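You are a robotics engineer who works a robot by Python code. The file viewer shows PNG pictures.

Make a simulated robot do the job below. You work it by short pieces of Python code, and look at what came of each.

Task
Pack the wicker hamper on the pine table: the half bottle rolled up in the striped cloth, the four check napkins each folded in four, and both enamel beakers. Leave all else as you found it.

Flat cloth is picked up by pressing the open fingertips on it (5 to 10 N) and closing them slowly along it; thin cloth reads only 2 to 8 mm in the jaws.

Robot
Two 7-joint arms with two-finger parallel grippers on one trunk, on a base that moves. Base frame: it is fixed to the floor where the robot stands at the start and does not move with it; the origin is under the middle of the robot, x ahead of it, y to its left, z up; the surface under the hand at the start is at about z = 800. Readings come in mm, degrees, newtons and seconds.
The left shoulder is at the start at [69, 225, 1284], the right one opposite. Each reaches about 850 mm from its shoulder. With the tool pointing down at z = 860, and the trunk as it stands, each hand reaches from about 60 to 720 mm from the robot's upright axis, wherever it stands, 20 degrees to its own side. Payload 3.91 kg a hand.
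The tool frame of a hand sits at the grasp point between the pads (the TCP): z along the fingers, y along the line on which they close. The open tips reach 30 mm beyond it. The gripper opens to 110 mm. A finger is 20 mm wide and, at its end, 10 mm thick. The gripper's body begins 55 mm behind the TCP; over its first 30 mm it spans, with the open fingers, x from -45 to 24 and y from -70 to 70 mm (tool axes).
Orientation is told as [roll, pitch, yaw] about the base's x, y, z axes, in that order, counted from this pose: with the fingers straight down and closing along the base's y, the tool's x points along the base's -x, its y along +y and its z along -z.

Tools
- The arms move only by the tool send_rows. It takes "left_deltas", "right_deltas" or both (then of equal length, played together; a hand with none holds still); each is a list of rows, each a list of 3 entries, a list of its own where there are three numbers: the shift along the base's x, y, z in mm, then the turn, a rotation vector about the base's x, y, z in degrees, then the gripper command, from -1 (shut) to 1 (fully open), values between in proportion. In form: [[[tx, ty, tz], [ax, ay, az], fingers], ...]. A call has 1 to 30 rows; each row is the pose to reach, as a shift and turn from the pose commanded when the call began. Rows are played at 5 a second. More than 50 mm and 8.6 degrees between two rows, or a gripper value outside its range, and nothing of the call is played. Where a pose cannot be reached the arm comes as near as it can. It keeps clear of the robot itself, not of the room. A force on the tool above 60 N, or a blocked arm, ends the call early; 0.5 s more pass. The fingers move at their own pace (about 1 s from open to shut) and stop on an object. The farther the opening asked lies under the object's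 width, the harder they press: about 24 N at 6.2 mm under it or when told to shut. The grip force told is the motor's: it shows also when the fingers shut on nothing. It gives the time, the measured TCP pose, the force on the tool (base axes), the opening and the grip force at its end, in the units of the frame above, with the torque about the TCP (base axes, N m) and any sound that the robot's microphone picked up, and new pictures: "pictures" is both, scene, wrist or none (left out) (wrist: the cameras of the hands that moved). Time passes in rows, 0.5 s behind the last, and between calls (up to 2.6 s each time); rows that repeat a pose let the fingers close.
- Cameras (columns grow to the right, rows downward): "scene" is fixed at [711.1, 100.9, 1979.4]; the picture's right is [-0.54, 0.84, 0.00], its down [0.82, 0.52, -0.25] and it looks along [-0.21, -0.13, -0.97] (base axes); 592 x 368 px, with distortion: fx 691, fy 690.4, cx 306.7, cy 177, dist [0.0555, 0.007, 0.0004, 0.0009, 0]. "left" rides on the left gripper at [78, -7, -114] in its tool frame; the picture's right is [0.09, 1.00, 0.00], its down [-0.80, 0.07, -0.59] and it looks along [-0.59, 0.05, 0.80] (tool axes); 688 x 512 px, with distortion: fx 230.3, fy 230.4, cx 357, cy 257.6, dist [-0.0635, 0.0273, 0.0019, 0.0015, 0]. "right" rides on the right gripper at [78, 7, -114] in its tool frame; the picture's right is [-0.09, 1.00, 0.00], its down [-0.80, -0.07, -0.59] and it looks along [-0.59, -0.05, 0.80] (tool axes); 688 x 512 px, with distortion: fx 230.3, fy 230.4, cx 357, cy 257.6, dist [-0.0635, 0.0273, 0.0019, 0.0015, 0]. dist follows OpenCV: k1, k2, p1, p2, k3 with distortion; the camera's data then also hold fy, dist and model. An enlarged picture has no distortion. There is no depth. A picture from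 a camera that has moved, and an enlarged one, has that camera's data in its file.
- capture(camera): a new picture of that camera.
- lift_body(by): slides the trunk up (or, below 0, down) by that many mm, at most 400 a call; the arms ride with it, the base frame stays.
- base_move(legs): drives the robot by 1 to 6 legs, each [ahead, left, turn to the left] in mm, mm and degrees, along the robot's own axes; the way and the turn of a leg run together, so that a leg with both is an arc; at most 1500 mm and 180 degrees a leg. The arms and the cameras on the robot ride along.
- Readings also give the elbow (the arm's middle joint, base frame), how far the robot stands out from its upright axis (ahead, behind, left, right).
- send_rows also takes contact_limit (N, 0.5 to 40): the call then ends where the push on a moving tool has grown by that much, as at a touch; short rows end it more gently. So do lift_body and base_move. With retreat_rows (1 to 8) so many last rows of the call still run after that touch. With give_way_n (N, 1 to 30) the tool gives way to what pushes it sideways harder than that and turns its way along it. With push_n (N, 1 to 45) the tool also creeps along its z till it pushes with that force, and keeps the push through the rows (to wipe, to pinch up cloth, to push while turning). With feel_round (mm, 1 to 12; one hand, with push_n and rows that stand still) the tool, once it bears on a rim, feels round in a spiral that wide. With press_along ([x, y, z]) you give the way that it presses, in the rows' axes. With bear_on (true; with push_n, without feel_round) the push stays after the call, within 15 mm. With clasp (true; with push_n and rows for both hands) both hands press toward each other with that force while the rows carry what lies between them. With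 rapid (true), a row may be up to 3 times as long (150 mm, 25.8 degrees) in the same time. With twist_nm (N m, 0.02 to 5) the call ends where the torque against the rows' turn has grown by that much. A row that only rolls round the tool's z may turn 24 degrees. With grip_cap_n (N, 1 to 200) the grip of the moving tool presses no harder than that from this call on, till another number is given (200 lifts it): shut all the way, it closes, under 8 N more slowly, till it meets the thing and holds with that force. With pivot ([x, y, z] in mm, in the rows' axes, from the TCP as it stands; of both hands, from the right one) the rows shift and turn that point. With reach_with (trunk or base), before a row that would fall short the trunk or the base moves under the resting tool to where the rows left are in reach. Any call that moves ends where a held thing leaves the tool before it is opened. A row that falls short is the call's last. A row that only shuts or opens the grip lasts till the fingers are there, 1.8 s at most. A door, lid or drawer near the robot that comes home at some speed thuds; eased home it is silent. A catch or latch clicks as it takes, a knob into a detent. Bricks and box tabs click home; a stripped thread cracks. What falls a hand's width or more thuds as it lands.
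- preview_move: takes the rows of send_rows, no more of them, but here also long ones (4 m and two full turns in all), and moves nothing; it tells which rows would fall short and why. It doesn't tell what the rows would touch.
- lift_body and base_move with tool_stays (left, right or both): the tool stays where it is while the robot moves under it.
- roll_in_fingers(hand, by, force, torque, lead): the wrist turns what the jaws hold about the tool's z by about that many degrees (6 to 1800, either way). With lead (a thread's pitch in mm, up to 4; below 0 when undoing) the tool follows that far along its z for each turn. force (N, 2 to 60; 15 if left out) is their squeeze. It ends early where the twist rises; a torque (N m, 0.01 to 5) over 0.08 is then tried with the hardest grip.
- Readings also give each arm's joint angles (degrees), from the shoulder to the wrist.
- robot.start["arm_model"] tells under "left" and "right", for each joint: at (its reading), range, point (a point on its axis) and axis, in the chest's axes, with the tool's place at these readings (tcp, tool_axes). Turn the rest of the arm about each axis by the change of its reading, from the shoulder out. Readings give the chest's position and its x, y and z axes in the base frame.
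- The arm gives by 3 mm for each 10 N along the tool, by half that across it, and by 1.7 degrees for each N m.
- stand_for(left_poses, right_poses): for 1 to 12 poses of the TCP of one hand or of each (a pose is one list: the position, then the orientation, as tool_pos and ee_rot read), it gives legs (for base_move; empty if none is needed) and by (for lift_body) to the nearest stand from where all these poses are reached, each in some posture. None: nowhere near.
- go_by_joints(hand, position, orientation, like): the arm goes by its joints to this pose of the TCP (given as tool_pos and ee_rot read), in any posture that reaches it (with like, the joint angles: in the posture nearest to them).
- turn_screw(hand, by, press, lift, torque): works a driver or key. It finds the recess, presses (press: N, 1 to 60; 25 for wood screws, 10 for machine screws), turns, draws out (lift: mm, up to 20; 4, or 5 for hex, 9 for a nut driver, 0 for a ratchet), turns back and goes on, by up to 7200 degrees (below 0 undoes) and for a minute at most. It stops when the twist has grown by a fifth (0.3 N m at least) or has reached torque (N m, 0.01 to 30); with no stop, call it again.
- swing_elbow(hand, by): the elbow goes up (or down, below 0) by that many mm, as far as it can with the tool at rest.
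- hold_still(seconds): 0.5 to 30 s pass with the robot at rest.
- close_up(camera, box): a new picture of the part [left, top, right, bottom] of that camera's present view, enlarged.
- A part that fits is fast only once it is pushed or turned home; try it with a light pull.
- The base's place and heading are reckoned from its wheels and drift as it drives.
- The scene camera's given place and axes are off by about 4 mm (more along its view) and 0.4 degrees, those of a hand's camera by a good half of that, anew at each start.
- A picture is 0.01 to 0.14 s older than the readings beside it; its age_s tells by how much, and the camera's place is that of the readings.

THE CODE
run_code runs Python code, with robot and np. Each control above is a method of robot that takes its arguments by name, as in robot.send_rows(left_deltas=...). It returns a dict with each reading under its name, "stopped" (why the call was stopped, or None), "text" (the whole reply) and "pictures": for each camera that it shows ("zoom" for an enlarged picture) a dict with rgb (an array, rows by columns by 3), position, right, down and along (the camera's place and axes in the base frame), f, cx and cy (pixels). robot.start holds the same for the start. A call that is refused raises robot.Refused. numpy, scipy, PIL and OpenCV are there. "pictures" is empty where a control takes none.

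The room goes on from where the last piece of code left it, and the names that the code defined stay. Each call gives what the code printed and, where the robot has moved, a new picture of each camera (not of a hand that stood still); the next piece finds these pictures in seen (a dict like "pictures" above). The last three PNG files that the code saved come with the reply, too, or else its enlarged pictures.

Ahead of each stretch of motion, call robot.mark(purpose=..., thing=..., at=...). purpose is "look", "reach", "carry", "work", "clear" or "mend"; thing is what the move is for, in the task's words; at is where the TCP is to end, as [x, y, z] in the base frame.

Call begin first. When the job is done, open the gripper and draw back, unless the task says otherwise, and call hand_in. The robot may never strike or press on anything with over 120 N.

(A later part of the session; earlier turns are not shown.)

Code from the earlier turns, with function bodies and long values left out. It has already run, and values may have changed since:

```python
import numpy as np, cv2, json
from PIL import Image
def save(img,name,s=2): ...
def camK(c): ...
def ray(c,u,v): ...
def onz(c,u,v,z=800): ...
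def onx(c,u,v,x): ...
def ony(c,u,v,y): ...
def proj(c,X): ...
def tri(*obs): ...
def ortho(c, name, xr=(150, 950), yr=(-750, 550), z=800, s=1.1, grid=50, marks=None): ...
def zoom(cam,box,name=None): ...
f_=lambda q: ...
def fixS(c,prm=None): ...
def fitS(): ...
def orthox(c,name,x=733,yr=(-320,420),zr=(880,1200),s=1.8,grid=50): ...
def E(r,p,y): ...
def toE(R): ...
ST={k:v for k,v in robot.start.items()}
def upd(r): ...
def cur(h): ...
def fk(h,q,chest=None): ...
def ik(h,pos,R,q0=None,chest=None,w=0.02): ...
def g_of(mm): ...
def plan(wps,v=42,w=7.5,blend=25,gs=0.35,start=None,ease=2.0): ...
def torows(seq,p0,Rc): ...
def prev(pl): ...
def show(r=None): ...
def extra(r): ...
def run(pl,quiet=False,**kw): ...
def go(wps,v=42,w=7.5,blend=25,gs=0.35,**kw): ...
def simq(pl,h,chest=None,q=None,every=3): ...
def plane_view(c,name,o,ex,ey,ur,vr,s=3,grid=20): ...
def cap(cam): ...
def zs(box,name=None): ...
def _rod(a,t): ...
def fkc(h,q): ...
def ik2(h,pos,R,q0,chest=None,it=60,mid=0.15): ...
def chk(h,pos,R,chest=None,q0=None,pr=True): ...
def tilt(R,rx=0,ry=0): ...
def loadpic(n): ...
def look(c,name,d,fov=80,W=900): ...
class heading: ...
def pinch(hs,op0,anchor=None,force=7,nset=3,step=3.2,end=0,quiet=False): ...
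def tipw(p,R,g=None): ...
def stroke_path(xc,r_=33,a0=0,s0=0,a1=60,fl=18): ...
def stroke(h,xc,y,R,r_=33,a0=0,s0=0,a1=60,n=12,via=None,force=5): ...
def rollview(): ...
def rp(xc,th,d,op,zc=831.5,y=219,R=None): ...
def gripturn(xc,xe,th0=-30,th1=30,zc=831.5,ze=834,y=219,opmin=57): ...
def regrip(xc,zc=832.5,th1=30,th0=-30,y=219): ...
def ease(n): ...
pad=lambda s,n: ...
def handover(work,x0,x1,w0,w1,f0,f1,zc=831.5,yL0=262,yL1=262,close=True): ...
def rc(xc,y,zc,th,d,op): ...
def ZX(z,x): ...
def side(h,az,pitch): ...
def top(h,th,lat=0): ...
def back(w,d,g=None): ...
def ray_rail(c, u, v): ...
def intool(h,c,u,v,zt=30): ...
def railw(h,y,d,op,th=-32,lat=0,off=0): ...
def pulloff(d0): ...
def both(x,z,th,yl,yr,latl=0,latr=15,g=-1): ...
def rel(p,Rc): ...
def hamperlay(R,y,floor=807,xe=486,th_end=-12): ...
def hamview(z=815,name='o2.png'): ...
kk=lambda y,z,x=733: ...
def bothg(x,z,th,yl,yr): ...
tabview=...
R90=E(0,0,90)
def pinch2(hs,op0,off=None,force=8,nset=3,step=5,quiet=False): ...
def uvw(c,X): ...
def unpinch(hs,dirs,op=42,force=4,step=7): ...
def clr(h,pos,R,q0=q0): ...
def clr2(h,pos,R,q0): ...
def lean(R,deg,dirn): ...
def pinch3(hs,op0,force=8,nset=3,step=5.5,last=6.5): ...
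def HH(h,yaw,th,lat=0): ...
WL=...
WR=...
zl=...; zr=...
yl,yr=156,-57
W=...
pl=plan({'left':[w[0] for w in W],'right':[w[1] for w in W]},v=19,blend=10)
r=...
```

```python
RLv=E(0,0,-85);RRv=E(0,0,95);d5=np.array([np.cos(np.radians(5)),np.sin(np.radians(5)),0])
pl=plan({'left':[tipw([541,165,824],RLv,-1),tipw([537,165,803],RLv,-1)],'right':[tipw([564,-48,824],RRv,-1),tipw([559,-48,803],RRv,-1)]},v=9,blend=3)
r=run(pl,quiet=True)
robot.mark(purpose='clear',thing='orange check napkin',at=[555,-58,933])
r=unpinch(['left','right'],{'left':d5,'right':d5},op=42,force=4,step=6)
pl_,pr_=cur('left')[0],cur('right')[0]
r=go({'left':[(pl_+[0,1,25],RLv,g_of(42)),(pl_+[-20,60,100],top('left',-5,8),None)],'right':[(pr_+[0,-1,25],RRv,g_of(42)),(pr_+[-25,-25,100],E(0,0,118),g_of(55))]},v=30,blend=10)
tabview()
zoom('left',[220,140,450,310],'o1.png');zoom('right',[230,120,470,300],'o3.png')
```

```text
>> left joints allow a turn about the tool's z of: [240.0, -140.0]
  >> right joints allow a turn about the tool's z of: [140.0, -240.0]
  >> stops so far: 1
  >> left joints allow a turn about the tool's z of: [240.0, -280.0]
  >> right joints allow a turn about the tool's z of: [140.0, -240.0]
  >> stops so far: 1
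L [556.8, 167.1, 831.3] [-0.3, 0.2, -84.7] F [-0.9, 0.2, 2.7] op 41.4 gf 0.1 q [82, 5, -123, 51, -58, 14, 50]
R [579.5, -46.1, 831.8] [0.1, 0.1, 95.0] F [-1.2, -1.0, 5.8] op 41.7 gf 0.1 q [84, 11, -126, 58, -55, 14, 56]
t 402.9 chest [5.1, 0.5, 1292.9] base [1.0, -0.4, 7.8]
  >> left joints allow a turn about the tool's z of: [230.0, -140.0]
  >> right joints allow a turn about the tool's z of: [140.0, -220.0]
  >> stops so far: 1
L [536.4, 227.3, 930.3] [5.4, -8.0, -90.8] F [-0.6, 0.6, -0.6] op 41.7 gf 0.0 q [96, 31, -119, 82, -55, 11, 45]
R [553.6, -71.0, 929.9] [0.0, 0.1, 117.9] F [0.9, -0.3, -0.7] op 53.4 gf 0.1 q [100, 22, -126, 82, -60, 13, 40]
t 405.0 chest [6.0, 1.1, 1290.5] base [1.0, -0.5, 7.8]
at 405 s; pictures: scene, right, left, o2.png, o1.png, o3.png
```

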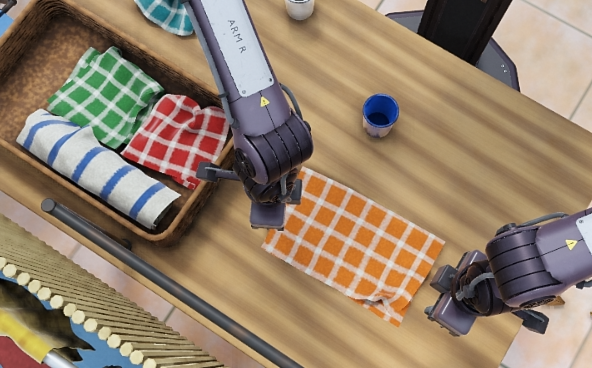

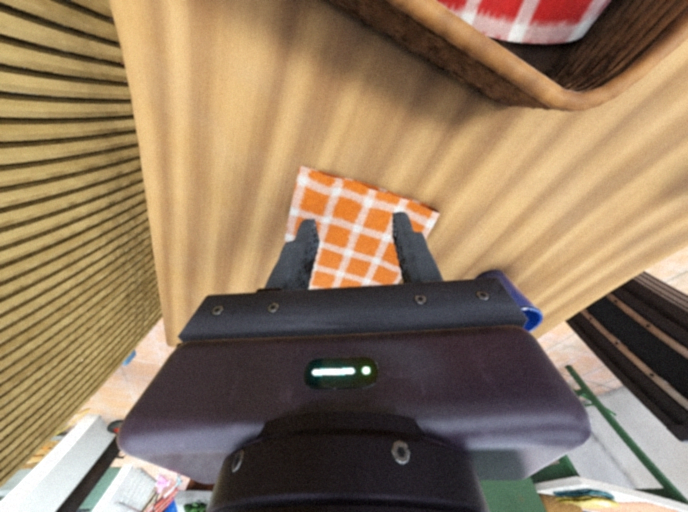

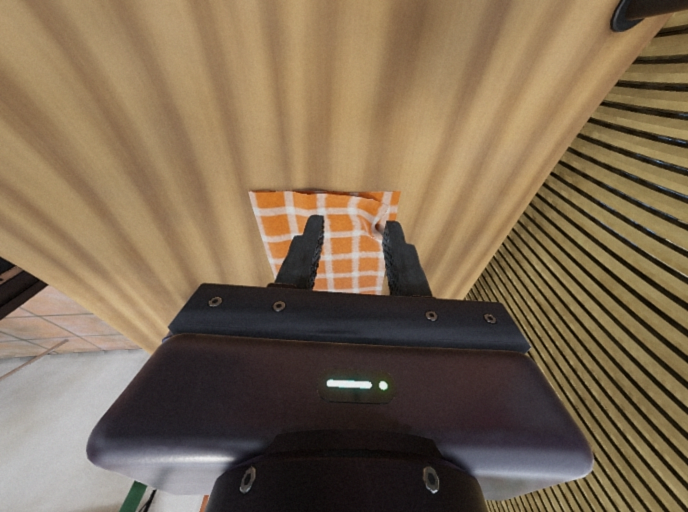

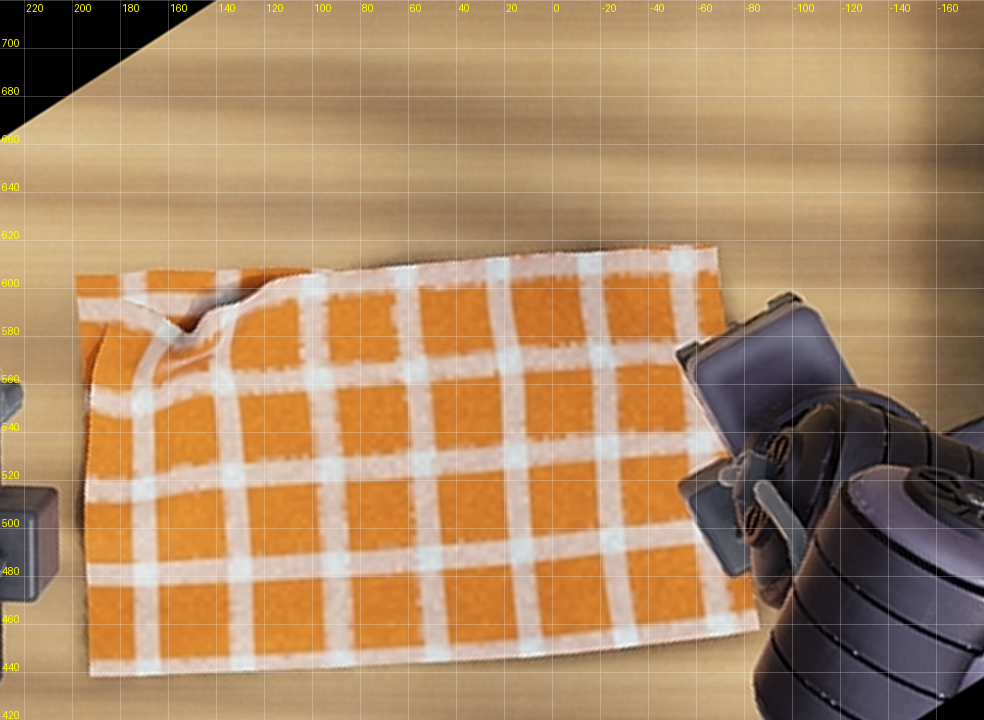

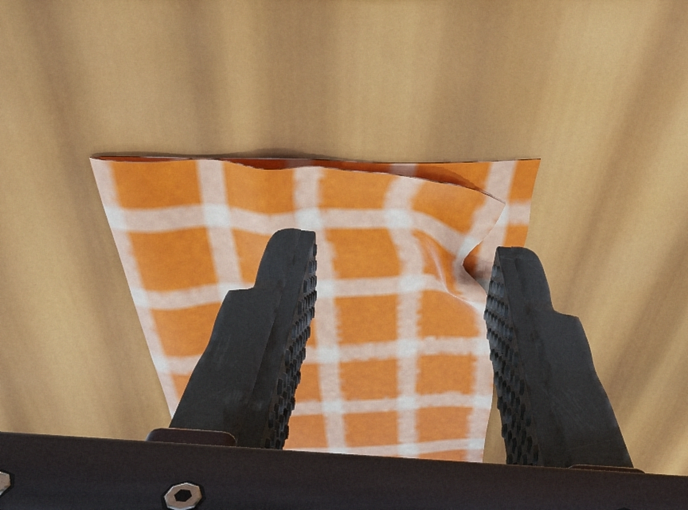

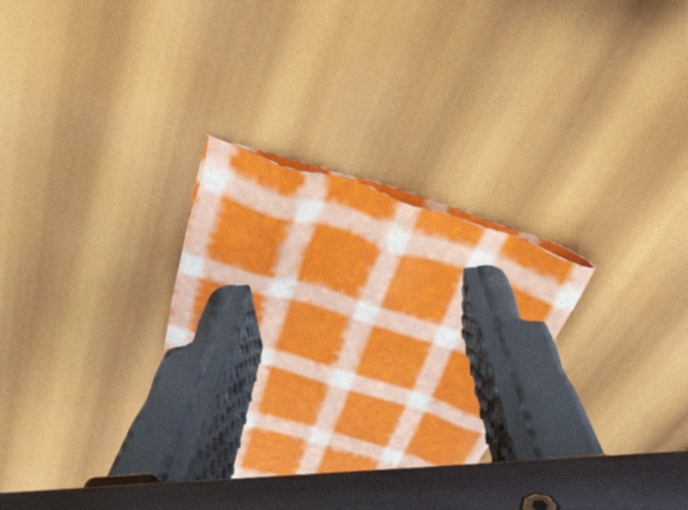

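```python
Rg2=E(0,0,183.5)
robot.mark(purpose='reach',thing='orange check napkin, middle of the folded strip',at=[525,59,832])
pl=plan({'right':[([529,45,885],E(0,0,175),g_of(70)),([525,59,837],Rg2,g_of(70))]},v=34,w=8)
r=prev(pl)
if 'every row' in r['text']:
    r=run(pl,quiet=True)
    r=pinch3(['right'],70,step=6.4)
    zoom('right',[280,150,430,290],'o1.png')
```

```text
every row is in reach
  >> right joints allow a turn about the tool's z of: [280.0, -170.0]
  >> stops so far: 1
  >> left_mean force: [-1.21, 0.46, 0.9]
  >> right_mean force: [0.48, -0.02, 7.36]
  >> right joints allow a turn about the tool's z of: [290.0, -170.0]
  >> stops so far: 1
L [536.2, 227.0, 929.8] [5.4, -8.0, -90.8] F [-1.3, 0.4, 1.2] op 41.7 gf 0.0 q [96, 30, -119, 81, -55, 10, 45]
R [525.5, 59.3, 831.4] [-0.4, 0.1, -176.1] F [0.5, 0.3, 7.6] op 12.7 gf 21.6 q [84, -1, -126, 60, -55, 12, -20]
t 414.4 chest [4.9, 2.0, 1293.1] base [1.0, -0.4, 7.8]
at 414 s; pictures: scene, right, o1.png
```

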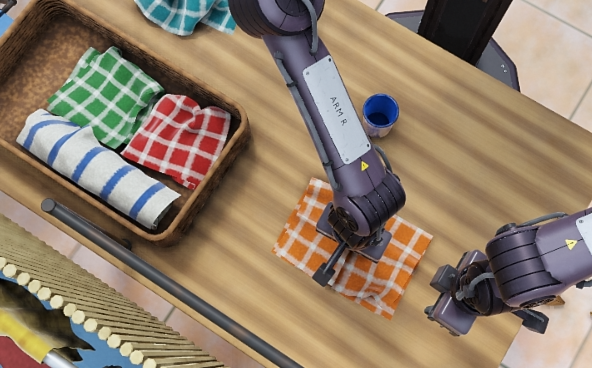

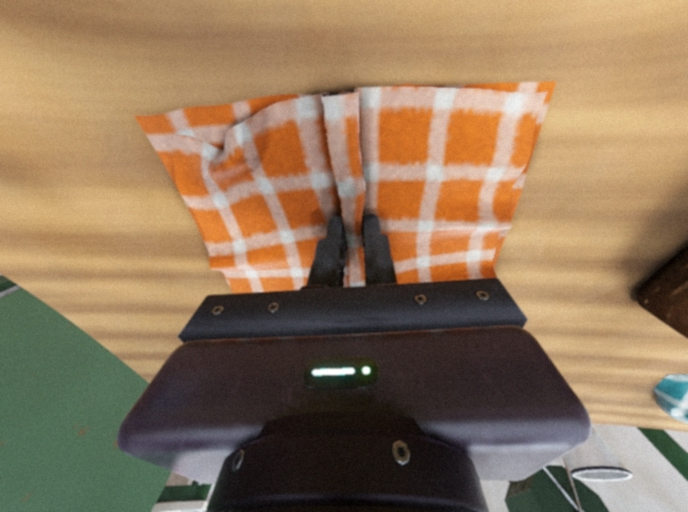

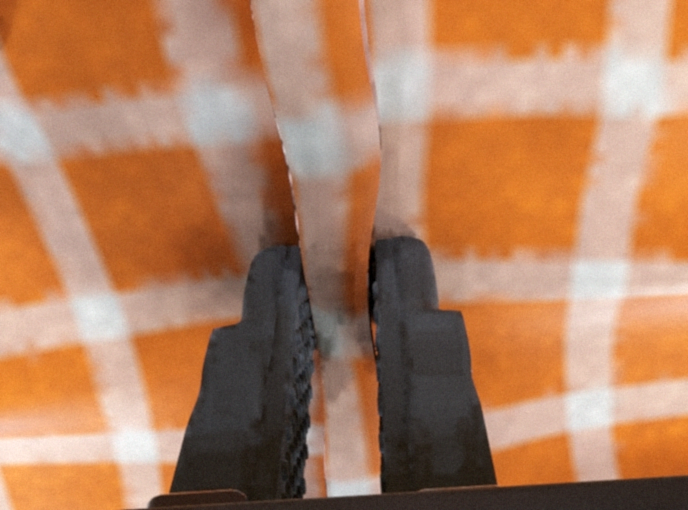

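```python
robot.mark(purpose='mend',thing='orange check napkin, pinch again',at=[525,66,832])
p0=cur('right')[0];dy=np.array([-np.sin(np.radians(3.5)),np.cos(np.radians(3.5)),0])
seq=[(p0+[0,0,4.5],Rg2,-1),(p0+[0,0,4.5],Rg2,-1),(p0+[0,0,4.5]+dy*3.4,Rg2,g_of(22)),(p0+[0,0,4.5]+dy*6.8,Rg2,g_of(31)),(p0+[0,0,4.5]+dy*6.8,Rg2,g_of(31))]
r=run({'right':seq})
zoom('right',[280,150,430,290],'o2.png')
r=pinch3(['right'],31,step=6.2)
zoom('right',[280,150,430,290],'o1.png')
```

```text
>> right joints allow a turn about the tool's z of: [290.0, -170.0]
  >> stops so far: 1
L [536.6, 227.3, 929.7] [5.4, -8.0, -90.8] F [0.8, 0.4, 1.3] op 41.7 gf 0.1 q [96, 30, -119, 82, -55, 10, 45]
R [525.0, 65.1, 831.9] [0.4, -0.1, -176.6] F [0.7, -0.2, -0.3] op 30.9 gf 0.1 q [84, -3, -126, 58, -56, 12, -19]
t 415.6 chest [6.2, 2.3, 1293.0] base [1.1, -0.5, 7.8]
  >> left_mean force: [0.31, 0.89, -0.71]
  >> right_mean force: [0.44, -0.01, 7.85]
  >> right joints allow a turn about the tool's z of: [290.0, -170.0]
  >> stops so far: 1
L [536.1, 227.2, 929.8] [5.4, -8.0, -90.8] F [0.3, 0.9, -0.9] op 41.7 gf 0.0 q [96, 30, -119, 81, -55, 10, 45]
R [525.4, 66.0, 831.3] [0.1, -0.1, -176.8] F [0.5, 0.2, 7.8] op 8.5 gf 8.6 q [84, -3, -126, 57, -56, 12, -19]
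t 423.6 chest [5.0, 2.0, 1293.1] base [1.1, -0.4, 7.8]
at 424 s; pictures: scene, right, o2.png, o1.png
```

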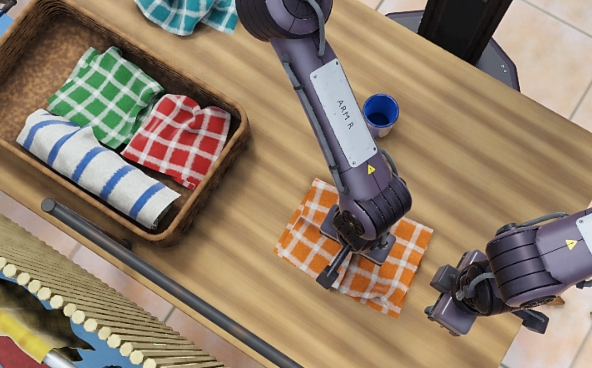

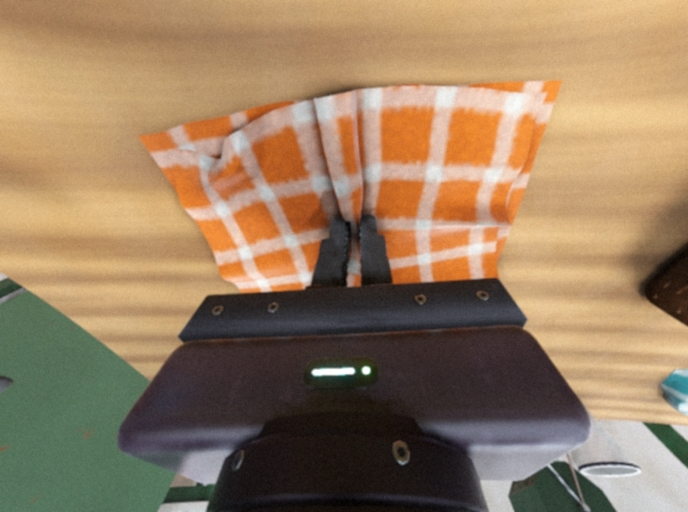

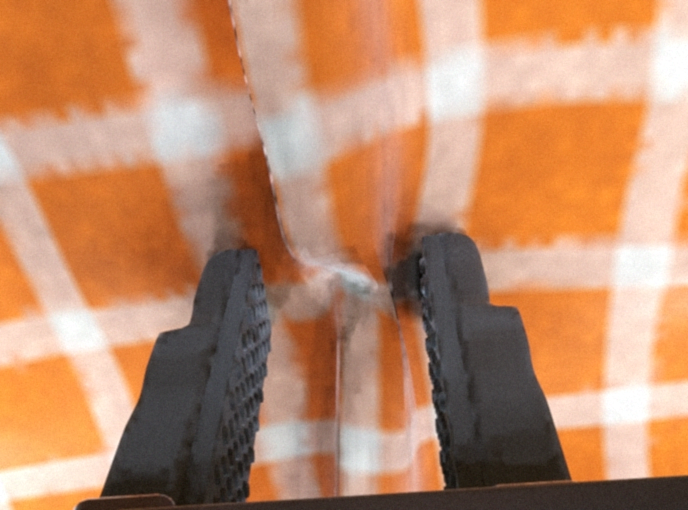

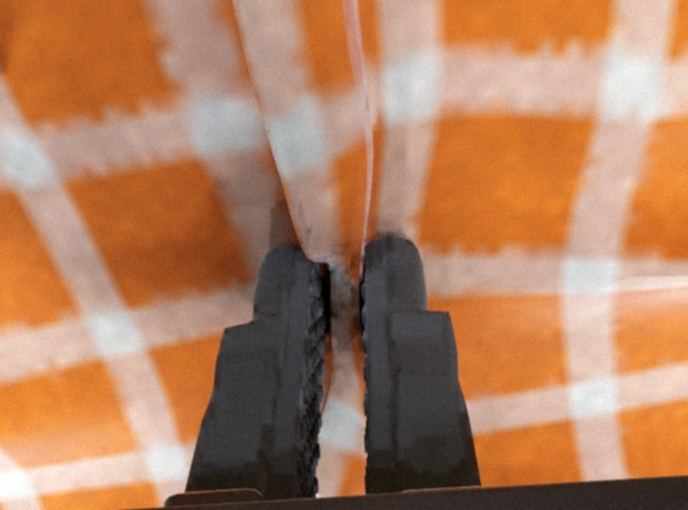

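```python
p0,Rc=cur('right')
r=run({'right':[(p0,Rc,g_of(9)),(p0,Rc,-1),(p0,Rc,-1)]},push_n=8)
zoom('right',[280,150,430,290],'o1.png')
```

```text
>> left_mean force: [0.35, 0.96, -0.87]
  >> right_mean force: [0.7, -0.34, 7.93]
  >> right joints allow a turn about the tool's z of: [290.0, -170.0]
  >> stops so far: 1
L [536.2, 226.9, 929.7] [5.4, -8.0, -90.8] F [0.3, 1.2, -1.0] op 41.7 gf 0.0 q [96, 30, -119, 81, -55, 10, 45]
R [525.5, 64.9, 831.4] [0.1, 0.0, -176.9] F [1.3, -0.7, 7.0] op 3.2 gf 23.8 q [84, -3, -126, 58, -56, 12, -19]
t 425.4 chest [5.1, 1.8, 1293.0] base [1.1, -0.5, 7.8]
at 425 s; pictures: scene, right, o1.png
```

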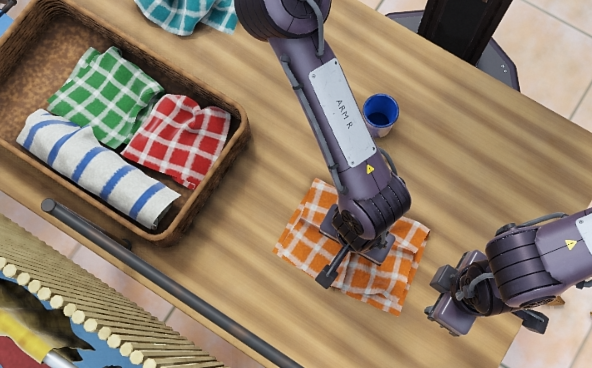

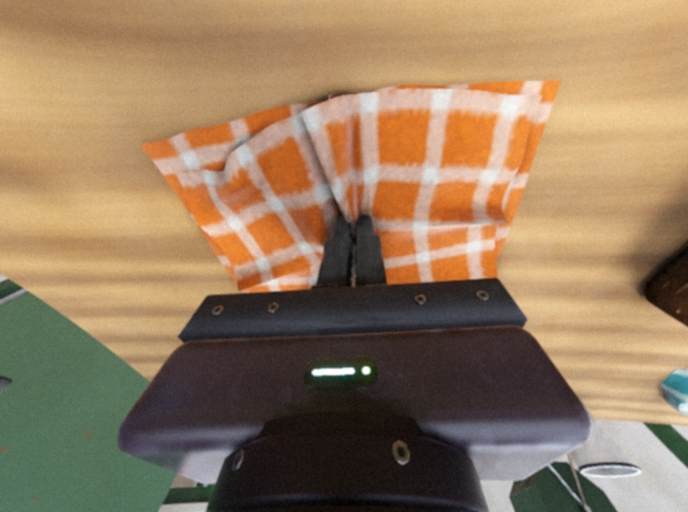

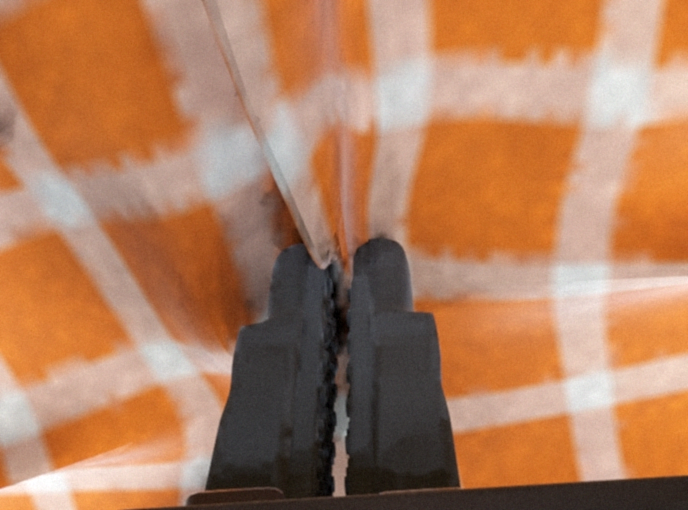

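```python
robot.mark(purpose='work',thing='orange check napkin, second fold',at=[525,65,985])
r=go({'right':[([525,65,900],Rg2,-1)]},v=16)
zoom('right',[200,70,500,300],'o1.png')
```

```text
>> right joints allow a turn about the tool's z of: [210.0, -170.0]
  >> stops so far: 1
L [536.6, 227.1, 929.7] [5.4, -8.0, -90.8] F [0.0, 0.6, -0.4] op 41.7 gf 0.1 q [96, 30, -119, 82, -55, 10, 45]
R [524.6, 64.5, 895.6] [0.1, -0.1, -176.3] F [1.1, -1.1, -1.4] op 3.1 gf 23.5 q [91, 2, -121, 67, -61, 13, -17]
t 427.1 chest [6.2, 2.0, 1293.0] base [1.0, -0.4, 7.8]
at 427 s; pictures: scene, right, o1.png
```

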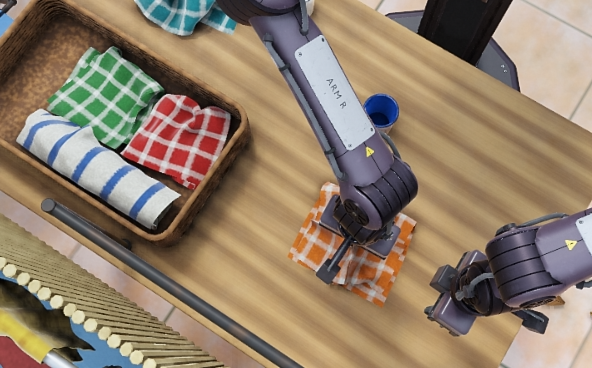

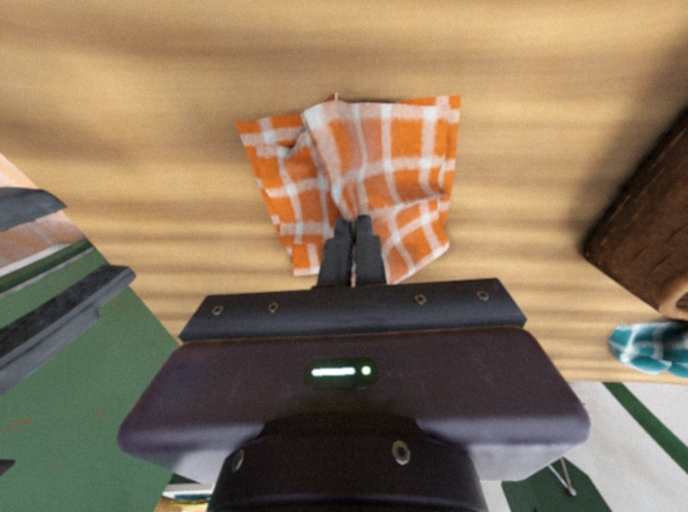

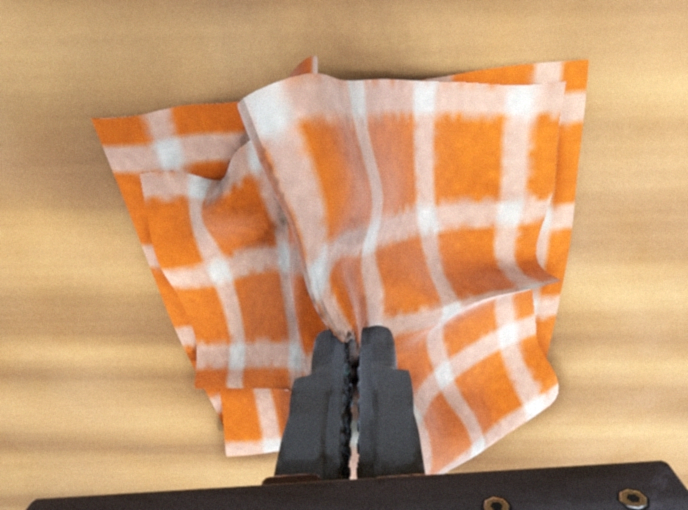

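```python
Y1=-293
robot.mark(purpose='carry',thing='orange check napkin to the hamper',at=[480,Y1,868])
pl=plan({'right':[([527,62,1000],Rg2,-1),([550,-30,1075],tilt(E(0,0,158),0,-9),-1),tipw([590,-250,1052],tilt(E(0,0,100),0,-19),-1),tipw([600,Y1,1005],tilt(R90,0,-24),-1)]},v=26,w=7)
r=prev(pl)
if 'every row' in r['text']:
    r=run(pl);print(ST['right_elbow'])
    zoom('right',[250,90,470,290],'o1.png');hamview()
```

```text
every row is in reach
  >> right joints allow a turn about the tool's z of: [130.0, -220.0]
  >> stops so far: 1
L [536.7, 225.4, 929.8] [5.3, -7.9, -90.8] F [-0.7, 1.0, 0.9] op 41.7 gf 0.0 q [96, 30, -119, 81, -55, 10, 45]
R [587.8, -292.3, 1032.8] [-23.8, 0.3, 90.1] F [0.9, 1.1, -1.4] op 3.0 gf 24.5 q [111, 68, -118, 103, -62, -11, 40]
t 432.5 chest [5.7, -0.4, 1292.7] base [1.0, -0.4, 7.8]
[256.0, -467.0, 1329.0]
at 433 s; pictures: scene, right, o1.png, o2.png
```

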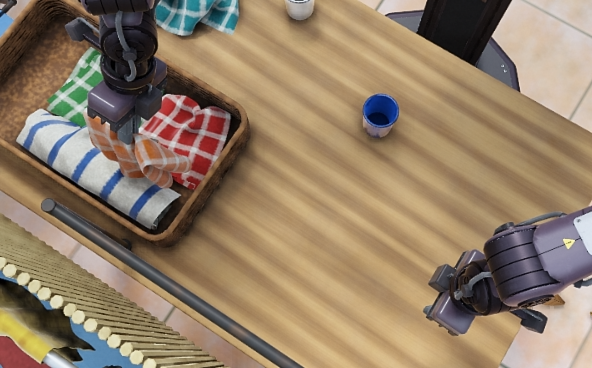

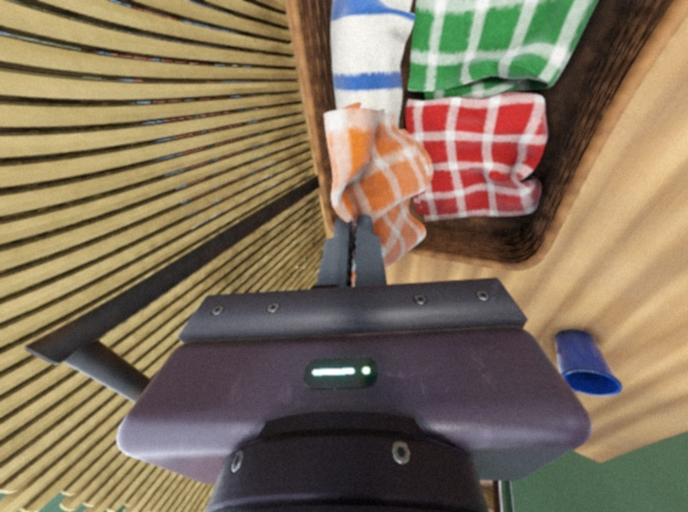

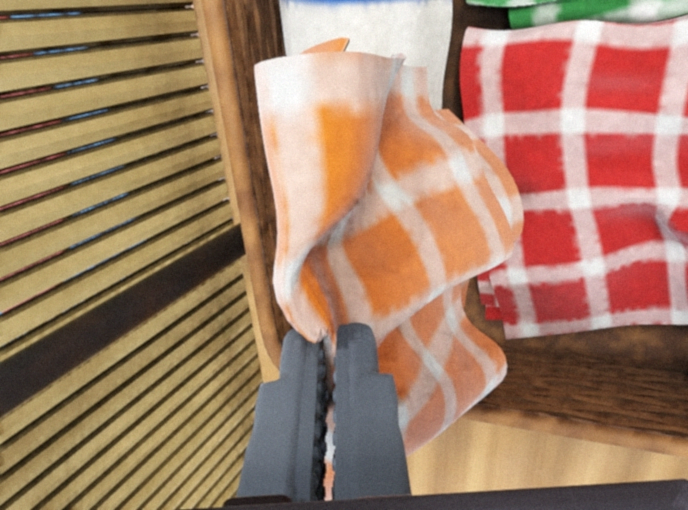

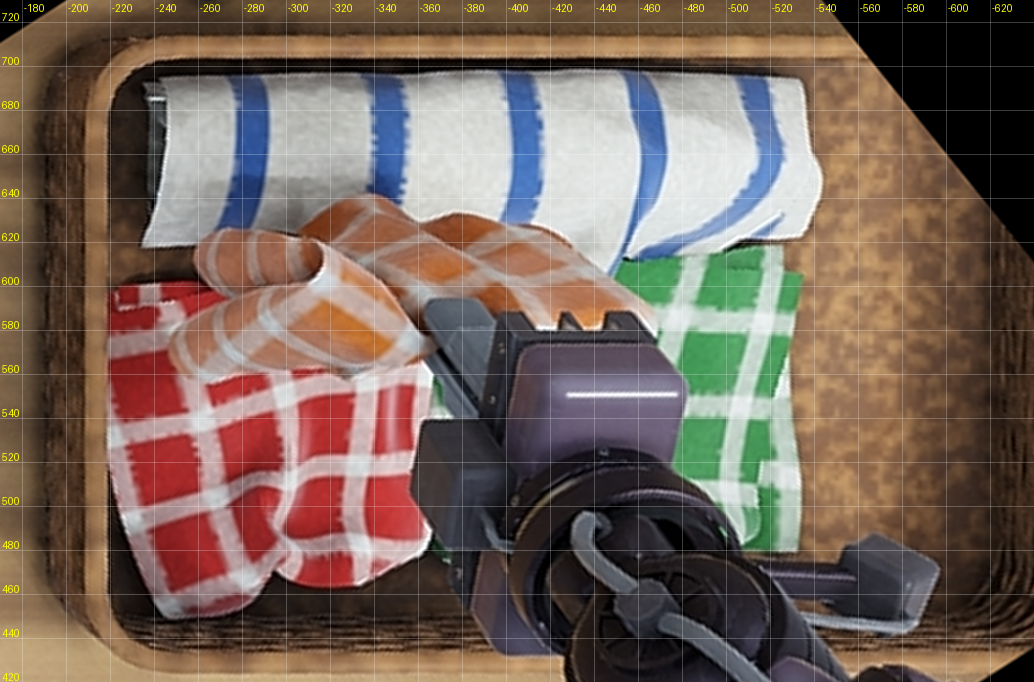

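```python
W=[tipw([610,Y1,968],tilt(R90,0,-24),-1),tipw([592,Y1,932],tilt(R90,0,-24),-1),tipw([533,Y1,878],tilt(R90,0,-20),-1),tipw([486,Y1,841],tilt(R90,0,-12),-1)]
pl=plan({'right':W},v=15,blend=10)
r=prev(pl)
if 'every row' in r['text']:
    r=run(pl);print(ST['right_elbow'])
    zoom('right',[180,70,460,290],'o1.png');hamview()
```

```text
every row is in reach
  >> right joints allow a turn about the tool's z of: [130.0, -210.0]
  >> stops so far: 1
L [536.6, 225.4, 929.9] [5.4, -7.9, -90.8] F [-0.4, 0.7, 0.7] op 41.7 gf 0.0 q [96, 30, -119, 81, -55, 11, 45]
R [479.2, -292.9, 870.2] [-11.8, -0.1, 89.8] F [1.3, 1.0, -2.4] op 3.0 gf 24.2 q [91, 70, -124, 106, -49, -16, 40]
t 436.6 chest [5.4, -0.5, 1292.7] base [1.1, -0.4, 7.8]
[254.0, -471.0, 1284.0]
at 437 s; pictures: scene, right, o1.png, o2.png
```

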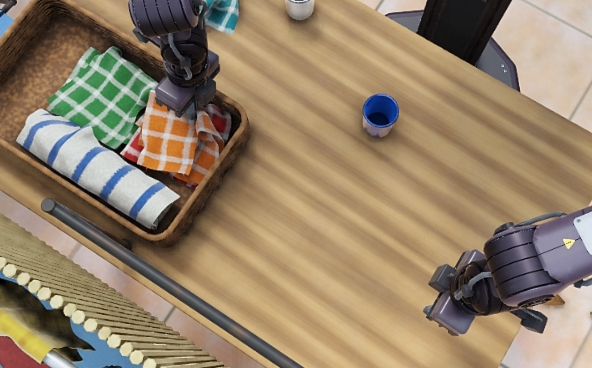

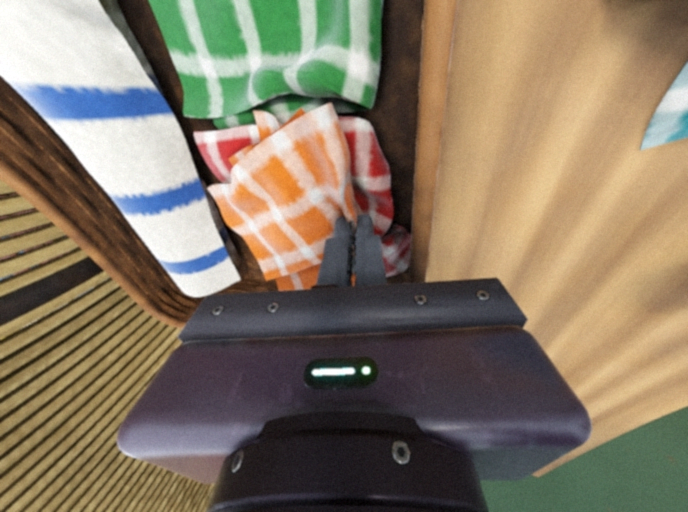

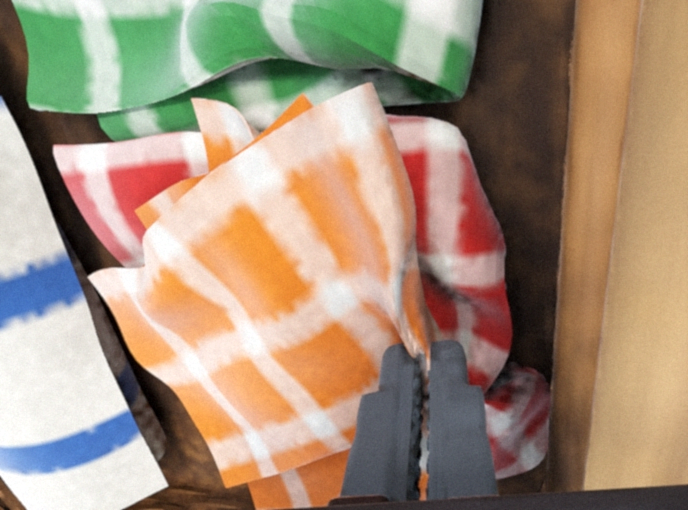

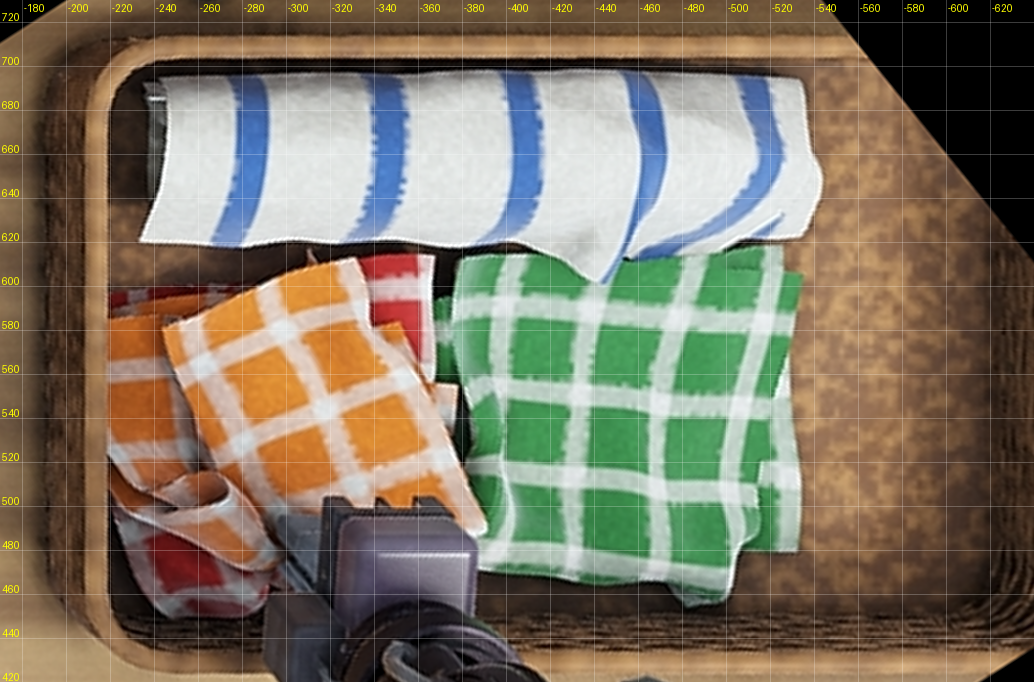

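```python
robot.mark(purpose='clear',thing='orange check napkin',at=[505,Y1,950])
W=[tipw([480,Y1,834],tilt(R90,0,-9),-1),tipw([480,Y1,834],tilt(R90,0,-7),g_of(8)),tipw([480,Y1,838],tilt(R90,0,-6),g_of(17)),tipw([479,Y1,860],tilt(R90,0,-4),g_of(19)),tipw([485,Y1,895],tilt(R90,0,-6),g_of(24)),tipw([505,Y1-10,935],tilt(E(0,0,98),0,-8),g_of(34))]
pl=plan({'right':W},v=12,blend=4,gs=0.09)
r=run(pl);print(ST['right_elbow'])
zr=zoom('right',[230,90,460,290],'o1.png')
ortho(zr,'o3.png',xr=(430,660),yr=(-420,-180),s=3.6,grid=20,z=822)
sc=zs([100,70,260,220])
ortho(sc,'o2.png',xr=(430,660),yr=(-420,-180),s=3.6,grid=20,z=822)
```

```text
>> right joints allow a turn about the tool's z of: [140.0, -210.0]
  >> stops so far: 1
L [536.7, 225.4, 929.8] [5.3, -7.9, -90.8] F [-0.3, 0.8, 0.9] op 41.7 gf 0.0 q [96, 30, -119, 81, -55, 11, 45]
R [500.7, -302.8, 964.7] [-8.2, 0.9, 98.0] F [0.0, 0.3, -1.4] op 33.9 gf 0.0 q [102, 72, -116, 107, -68, -6, 33]
t 440.3 chest [5.5, -0.5, 1292.7] base [1.0, -0.4, 7.8]
[244.0, -477.0, 1306.0]
at 440 s; pictures: scene, right, o1.png, o3.png, o2.png
```

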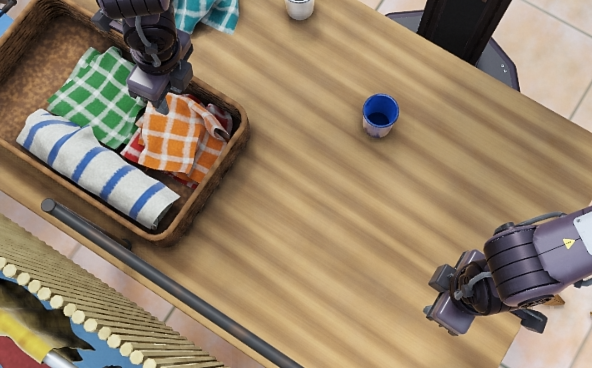

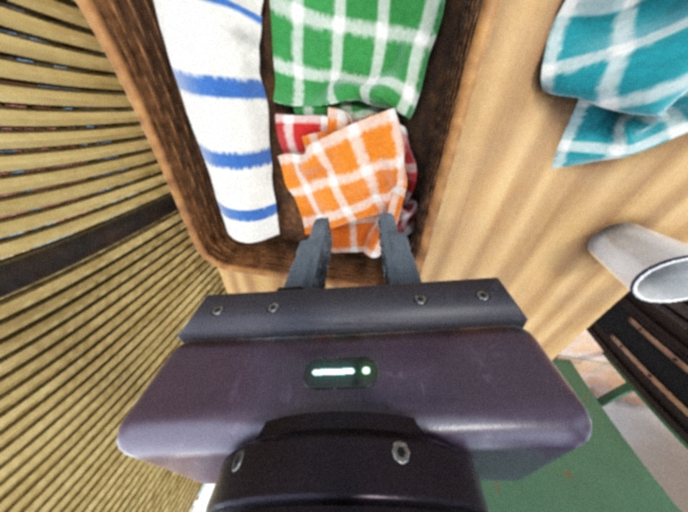

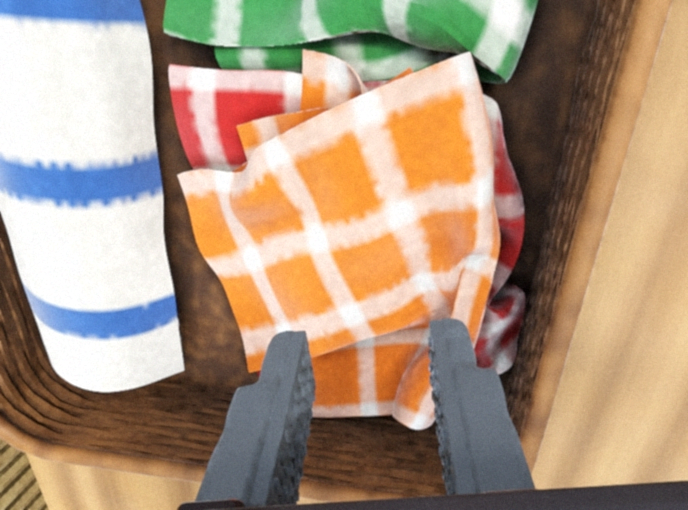

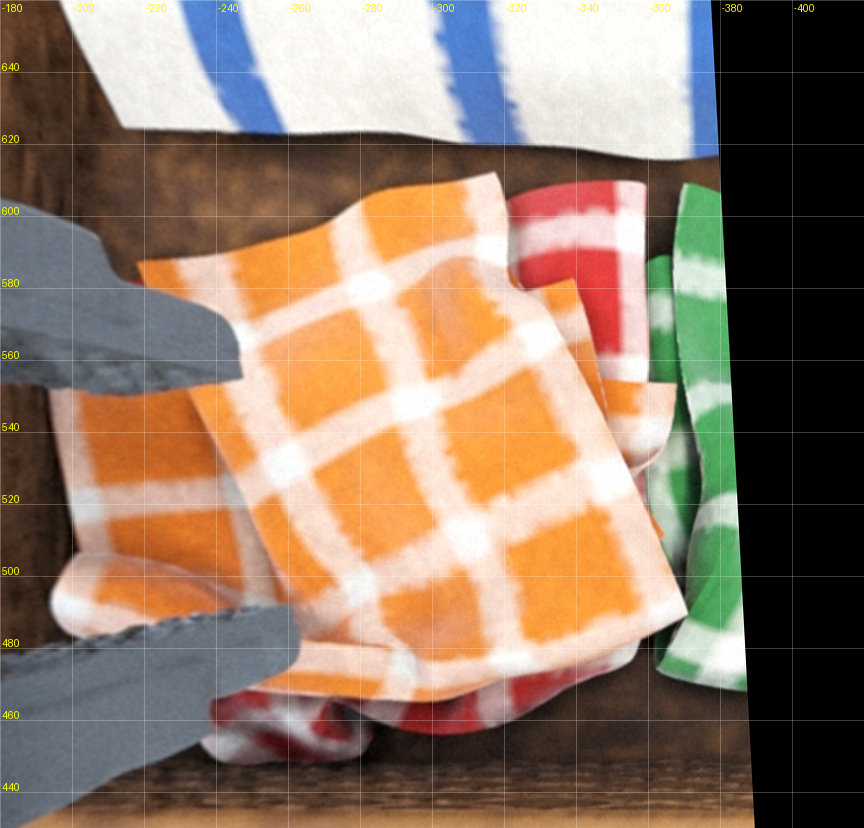

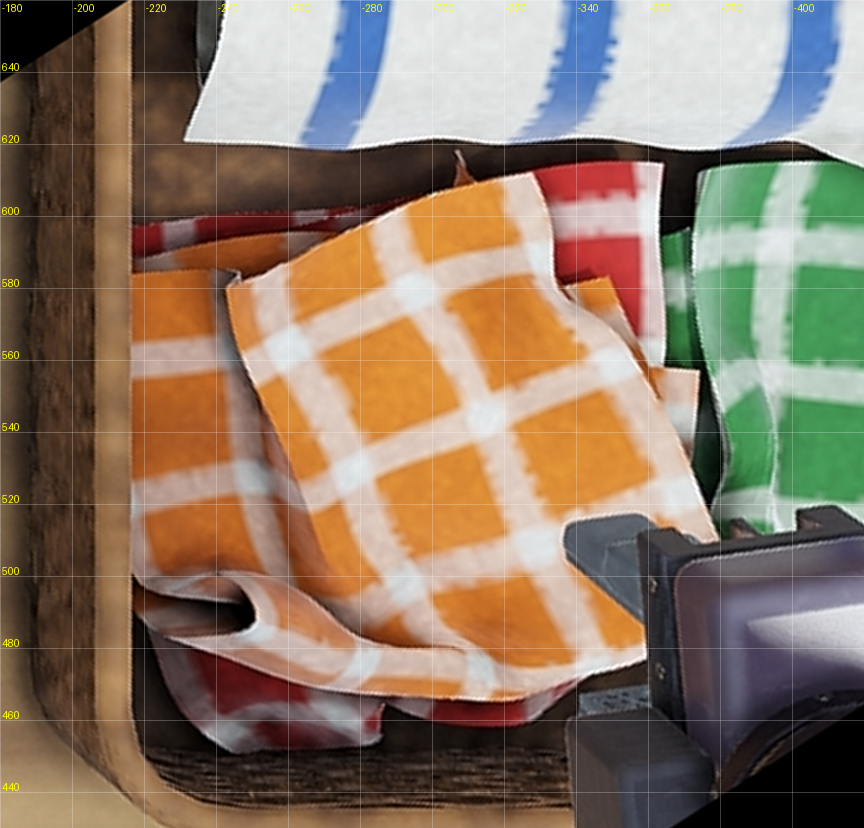

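```python
zoom('right',[270,95,420,205],'o1.png')
zs([120,80,230,190],'o2.png')
zoom('left',[0,0,688,512],'o3.png');print(cap('right')['position'])
```

```text
[ 488.3 -382.  1077.9]
at 440 s; pictures: o1.png, o2.png, o3.png
```

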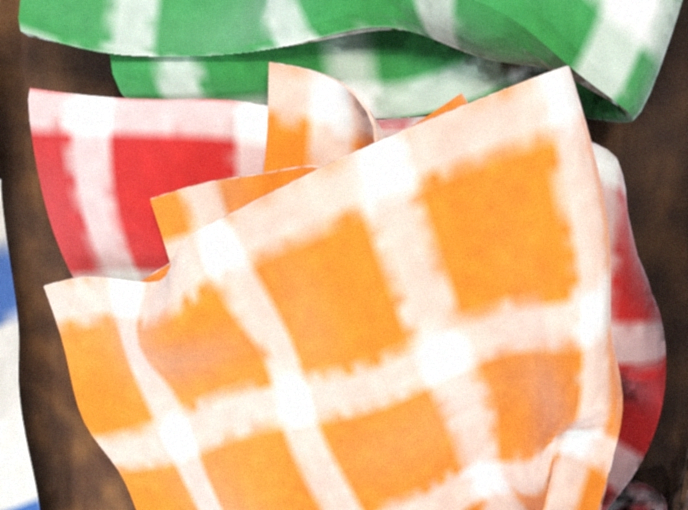

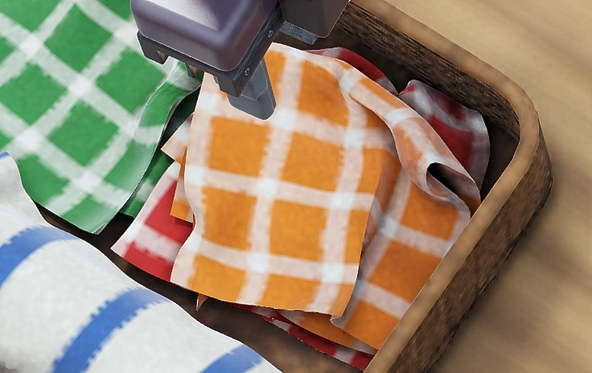

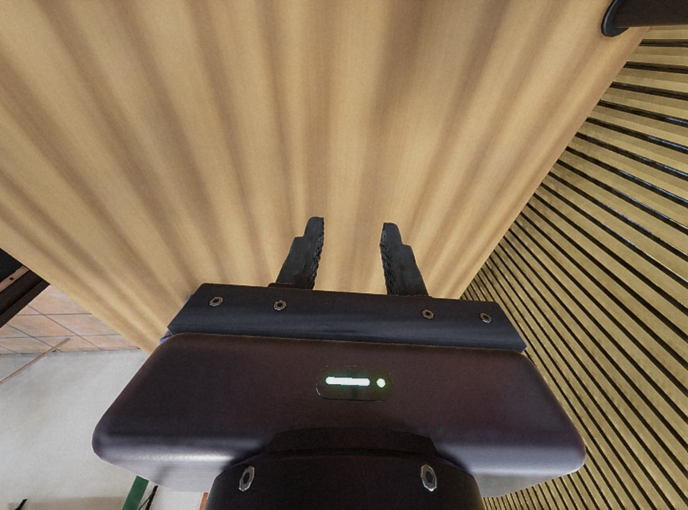

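```python
z1=zoom('right',[270,95,420,205]);z2=zs([120,80,230,190])
for nm,a_,b_ in [('corner',(45,285),(170,283)),('edgecross',(128,300),(192,248)),('c1',(180,440),(262,262)),('c2',(295,395),(265,187)),('c3',(220,245),(197,180)),('c4',(445,352),(283,118)),('inner corner',(151,198),(170,214)),('tuck',(269,63),(163,150)),('red corner',(29,89),(111,249))]:
    X,e=tri((z1,*a_),(z2,*b_));print(nm,X.round(0),e)
zoom('right',[275,140,335,185],'o1.png');zs([130,140,180,180],'o2.png')
```

```text
corner [ 611. -322.  829.] [3.5, 3.5]
edgecross [ 589. -321.  833.] [4.3, 4.3]
c1 [ 577. -288.  834.] [2.6, 2.6]
c2 [ 545. -306.  845.] [3.0, 3.0]
c3 [ 561. -337.  846.] [2.9, 2.9]
c4 [ 511. -319.  848.] [2.7, 2.7]
inner corner [ 581. -343.  831.] [3.4, 3.4]
tuck [ 555. -369.  825.] [2.9, 2.9]
red corner [ 612. -361.  820.] [3.5, 3.5]
at 440 s; pictures: o1.png, o2.png
```

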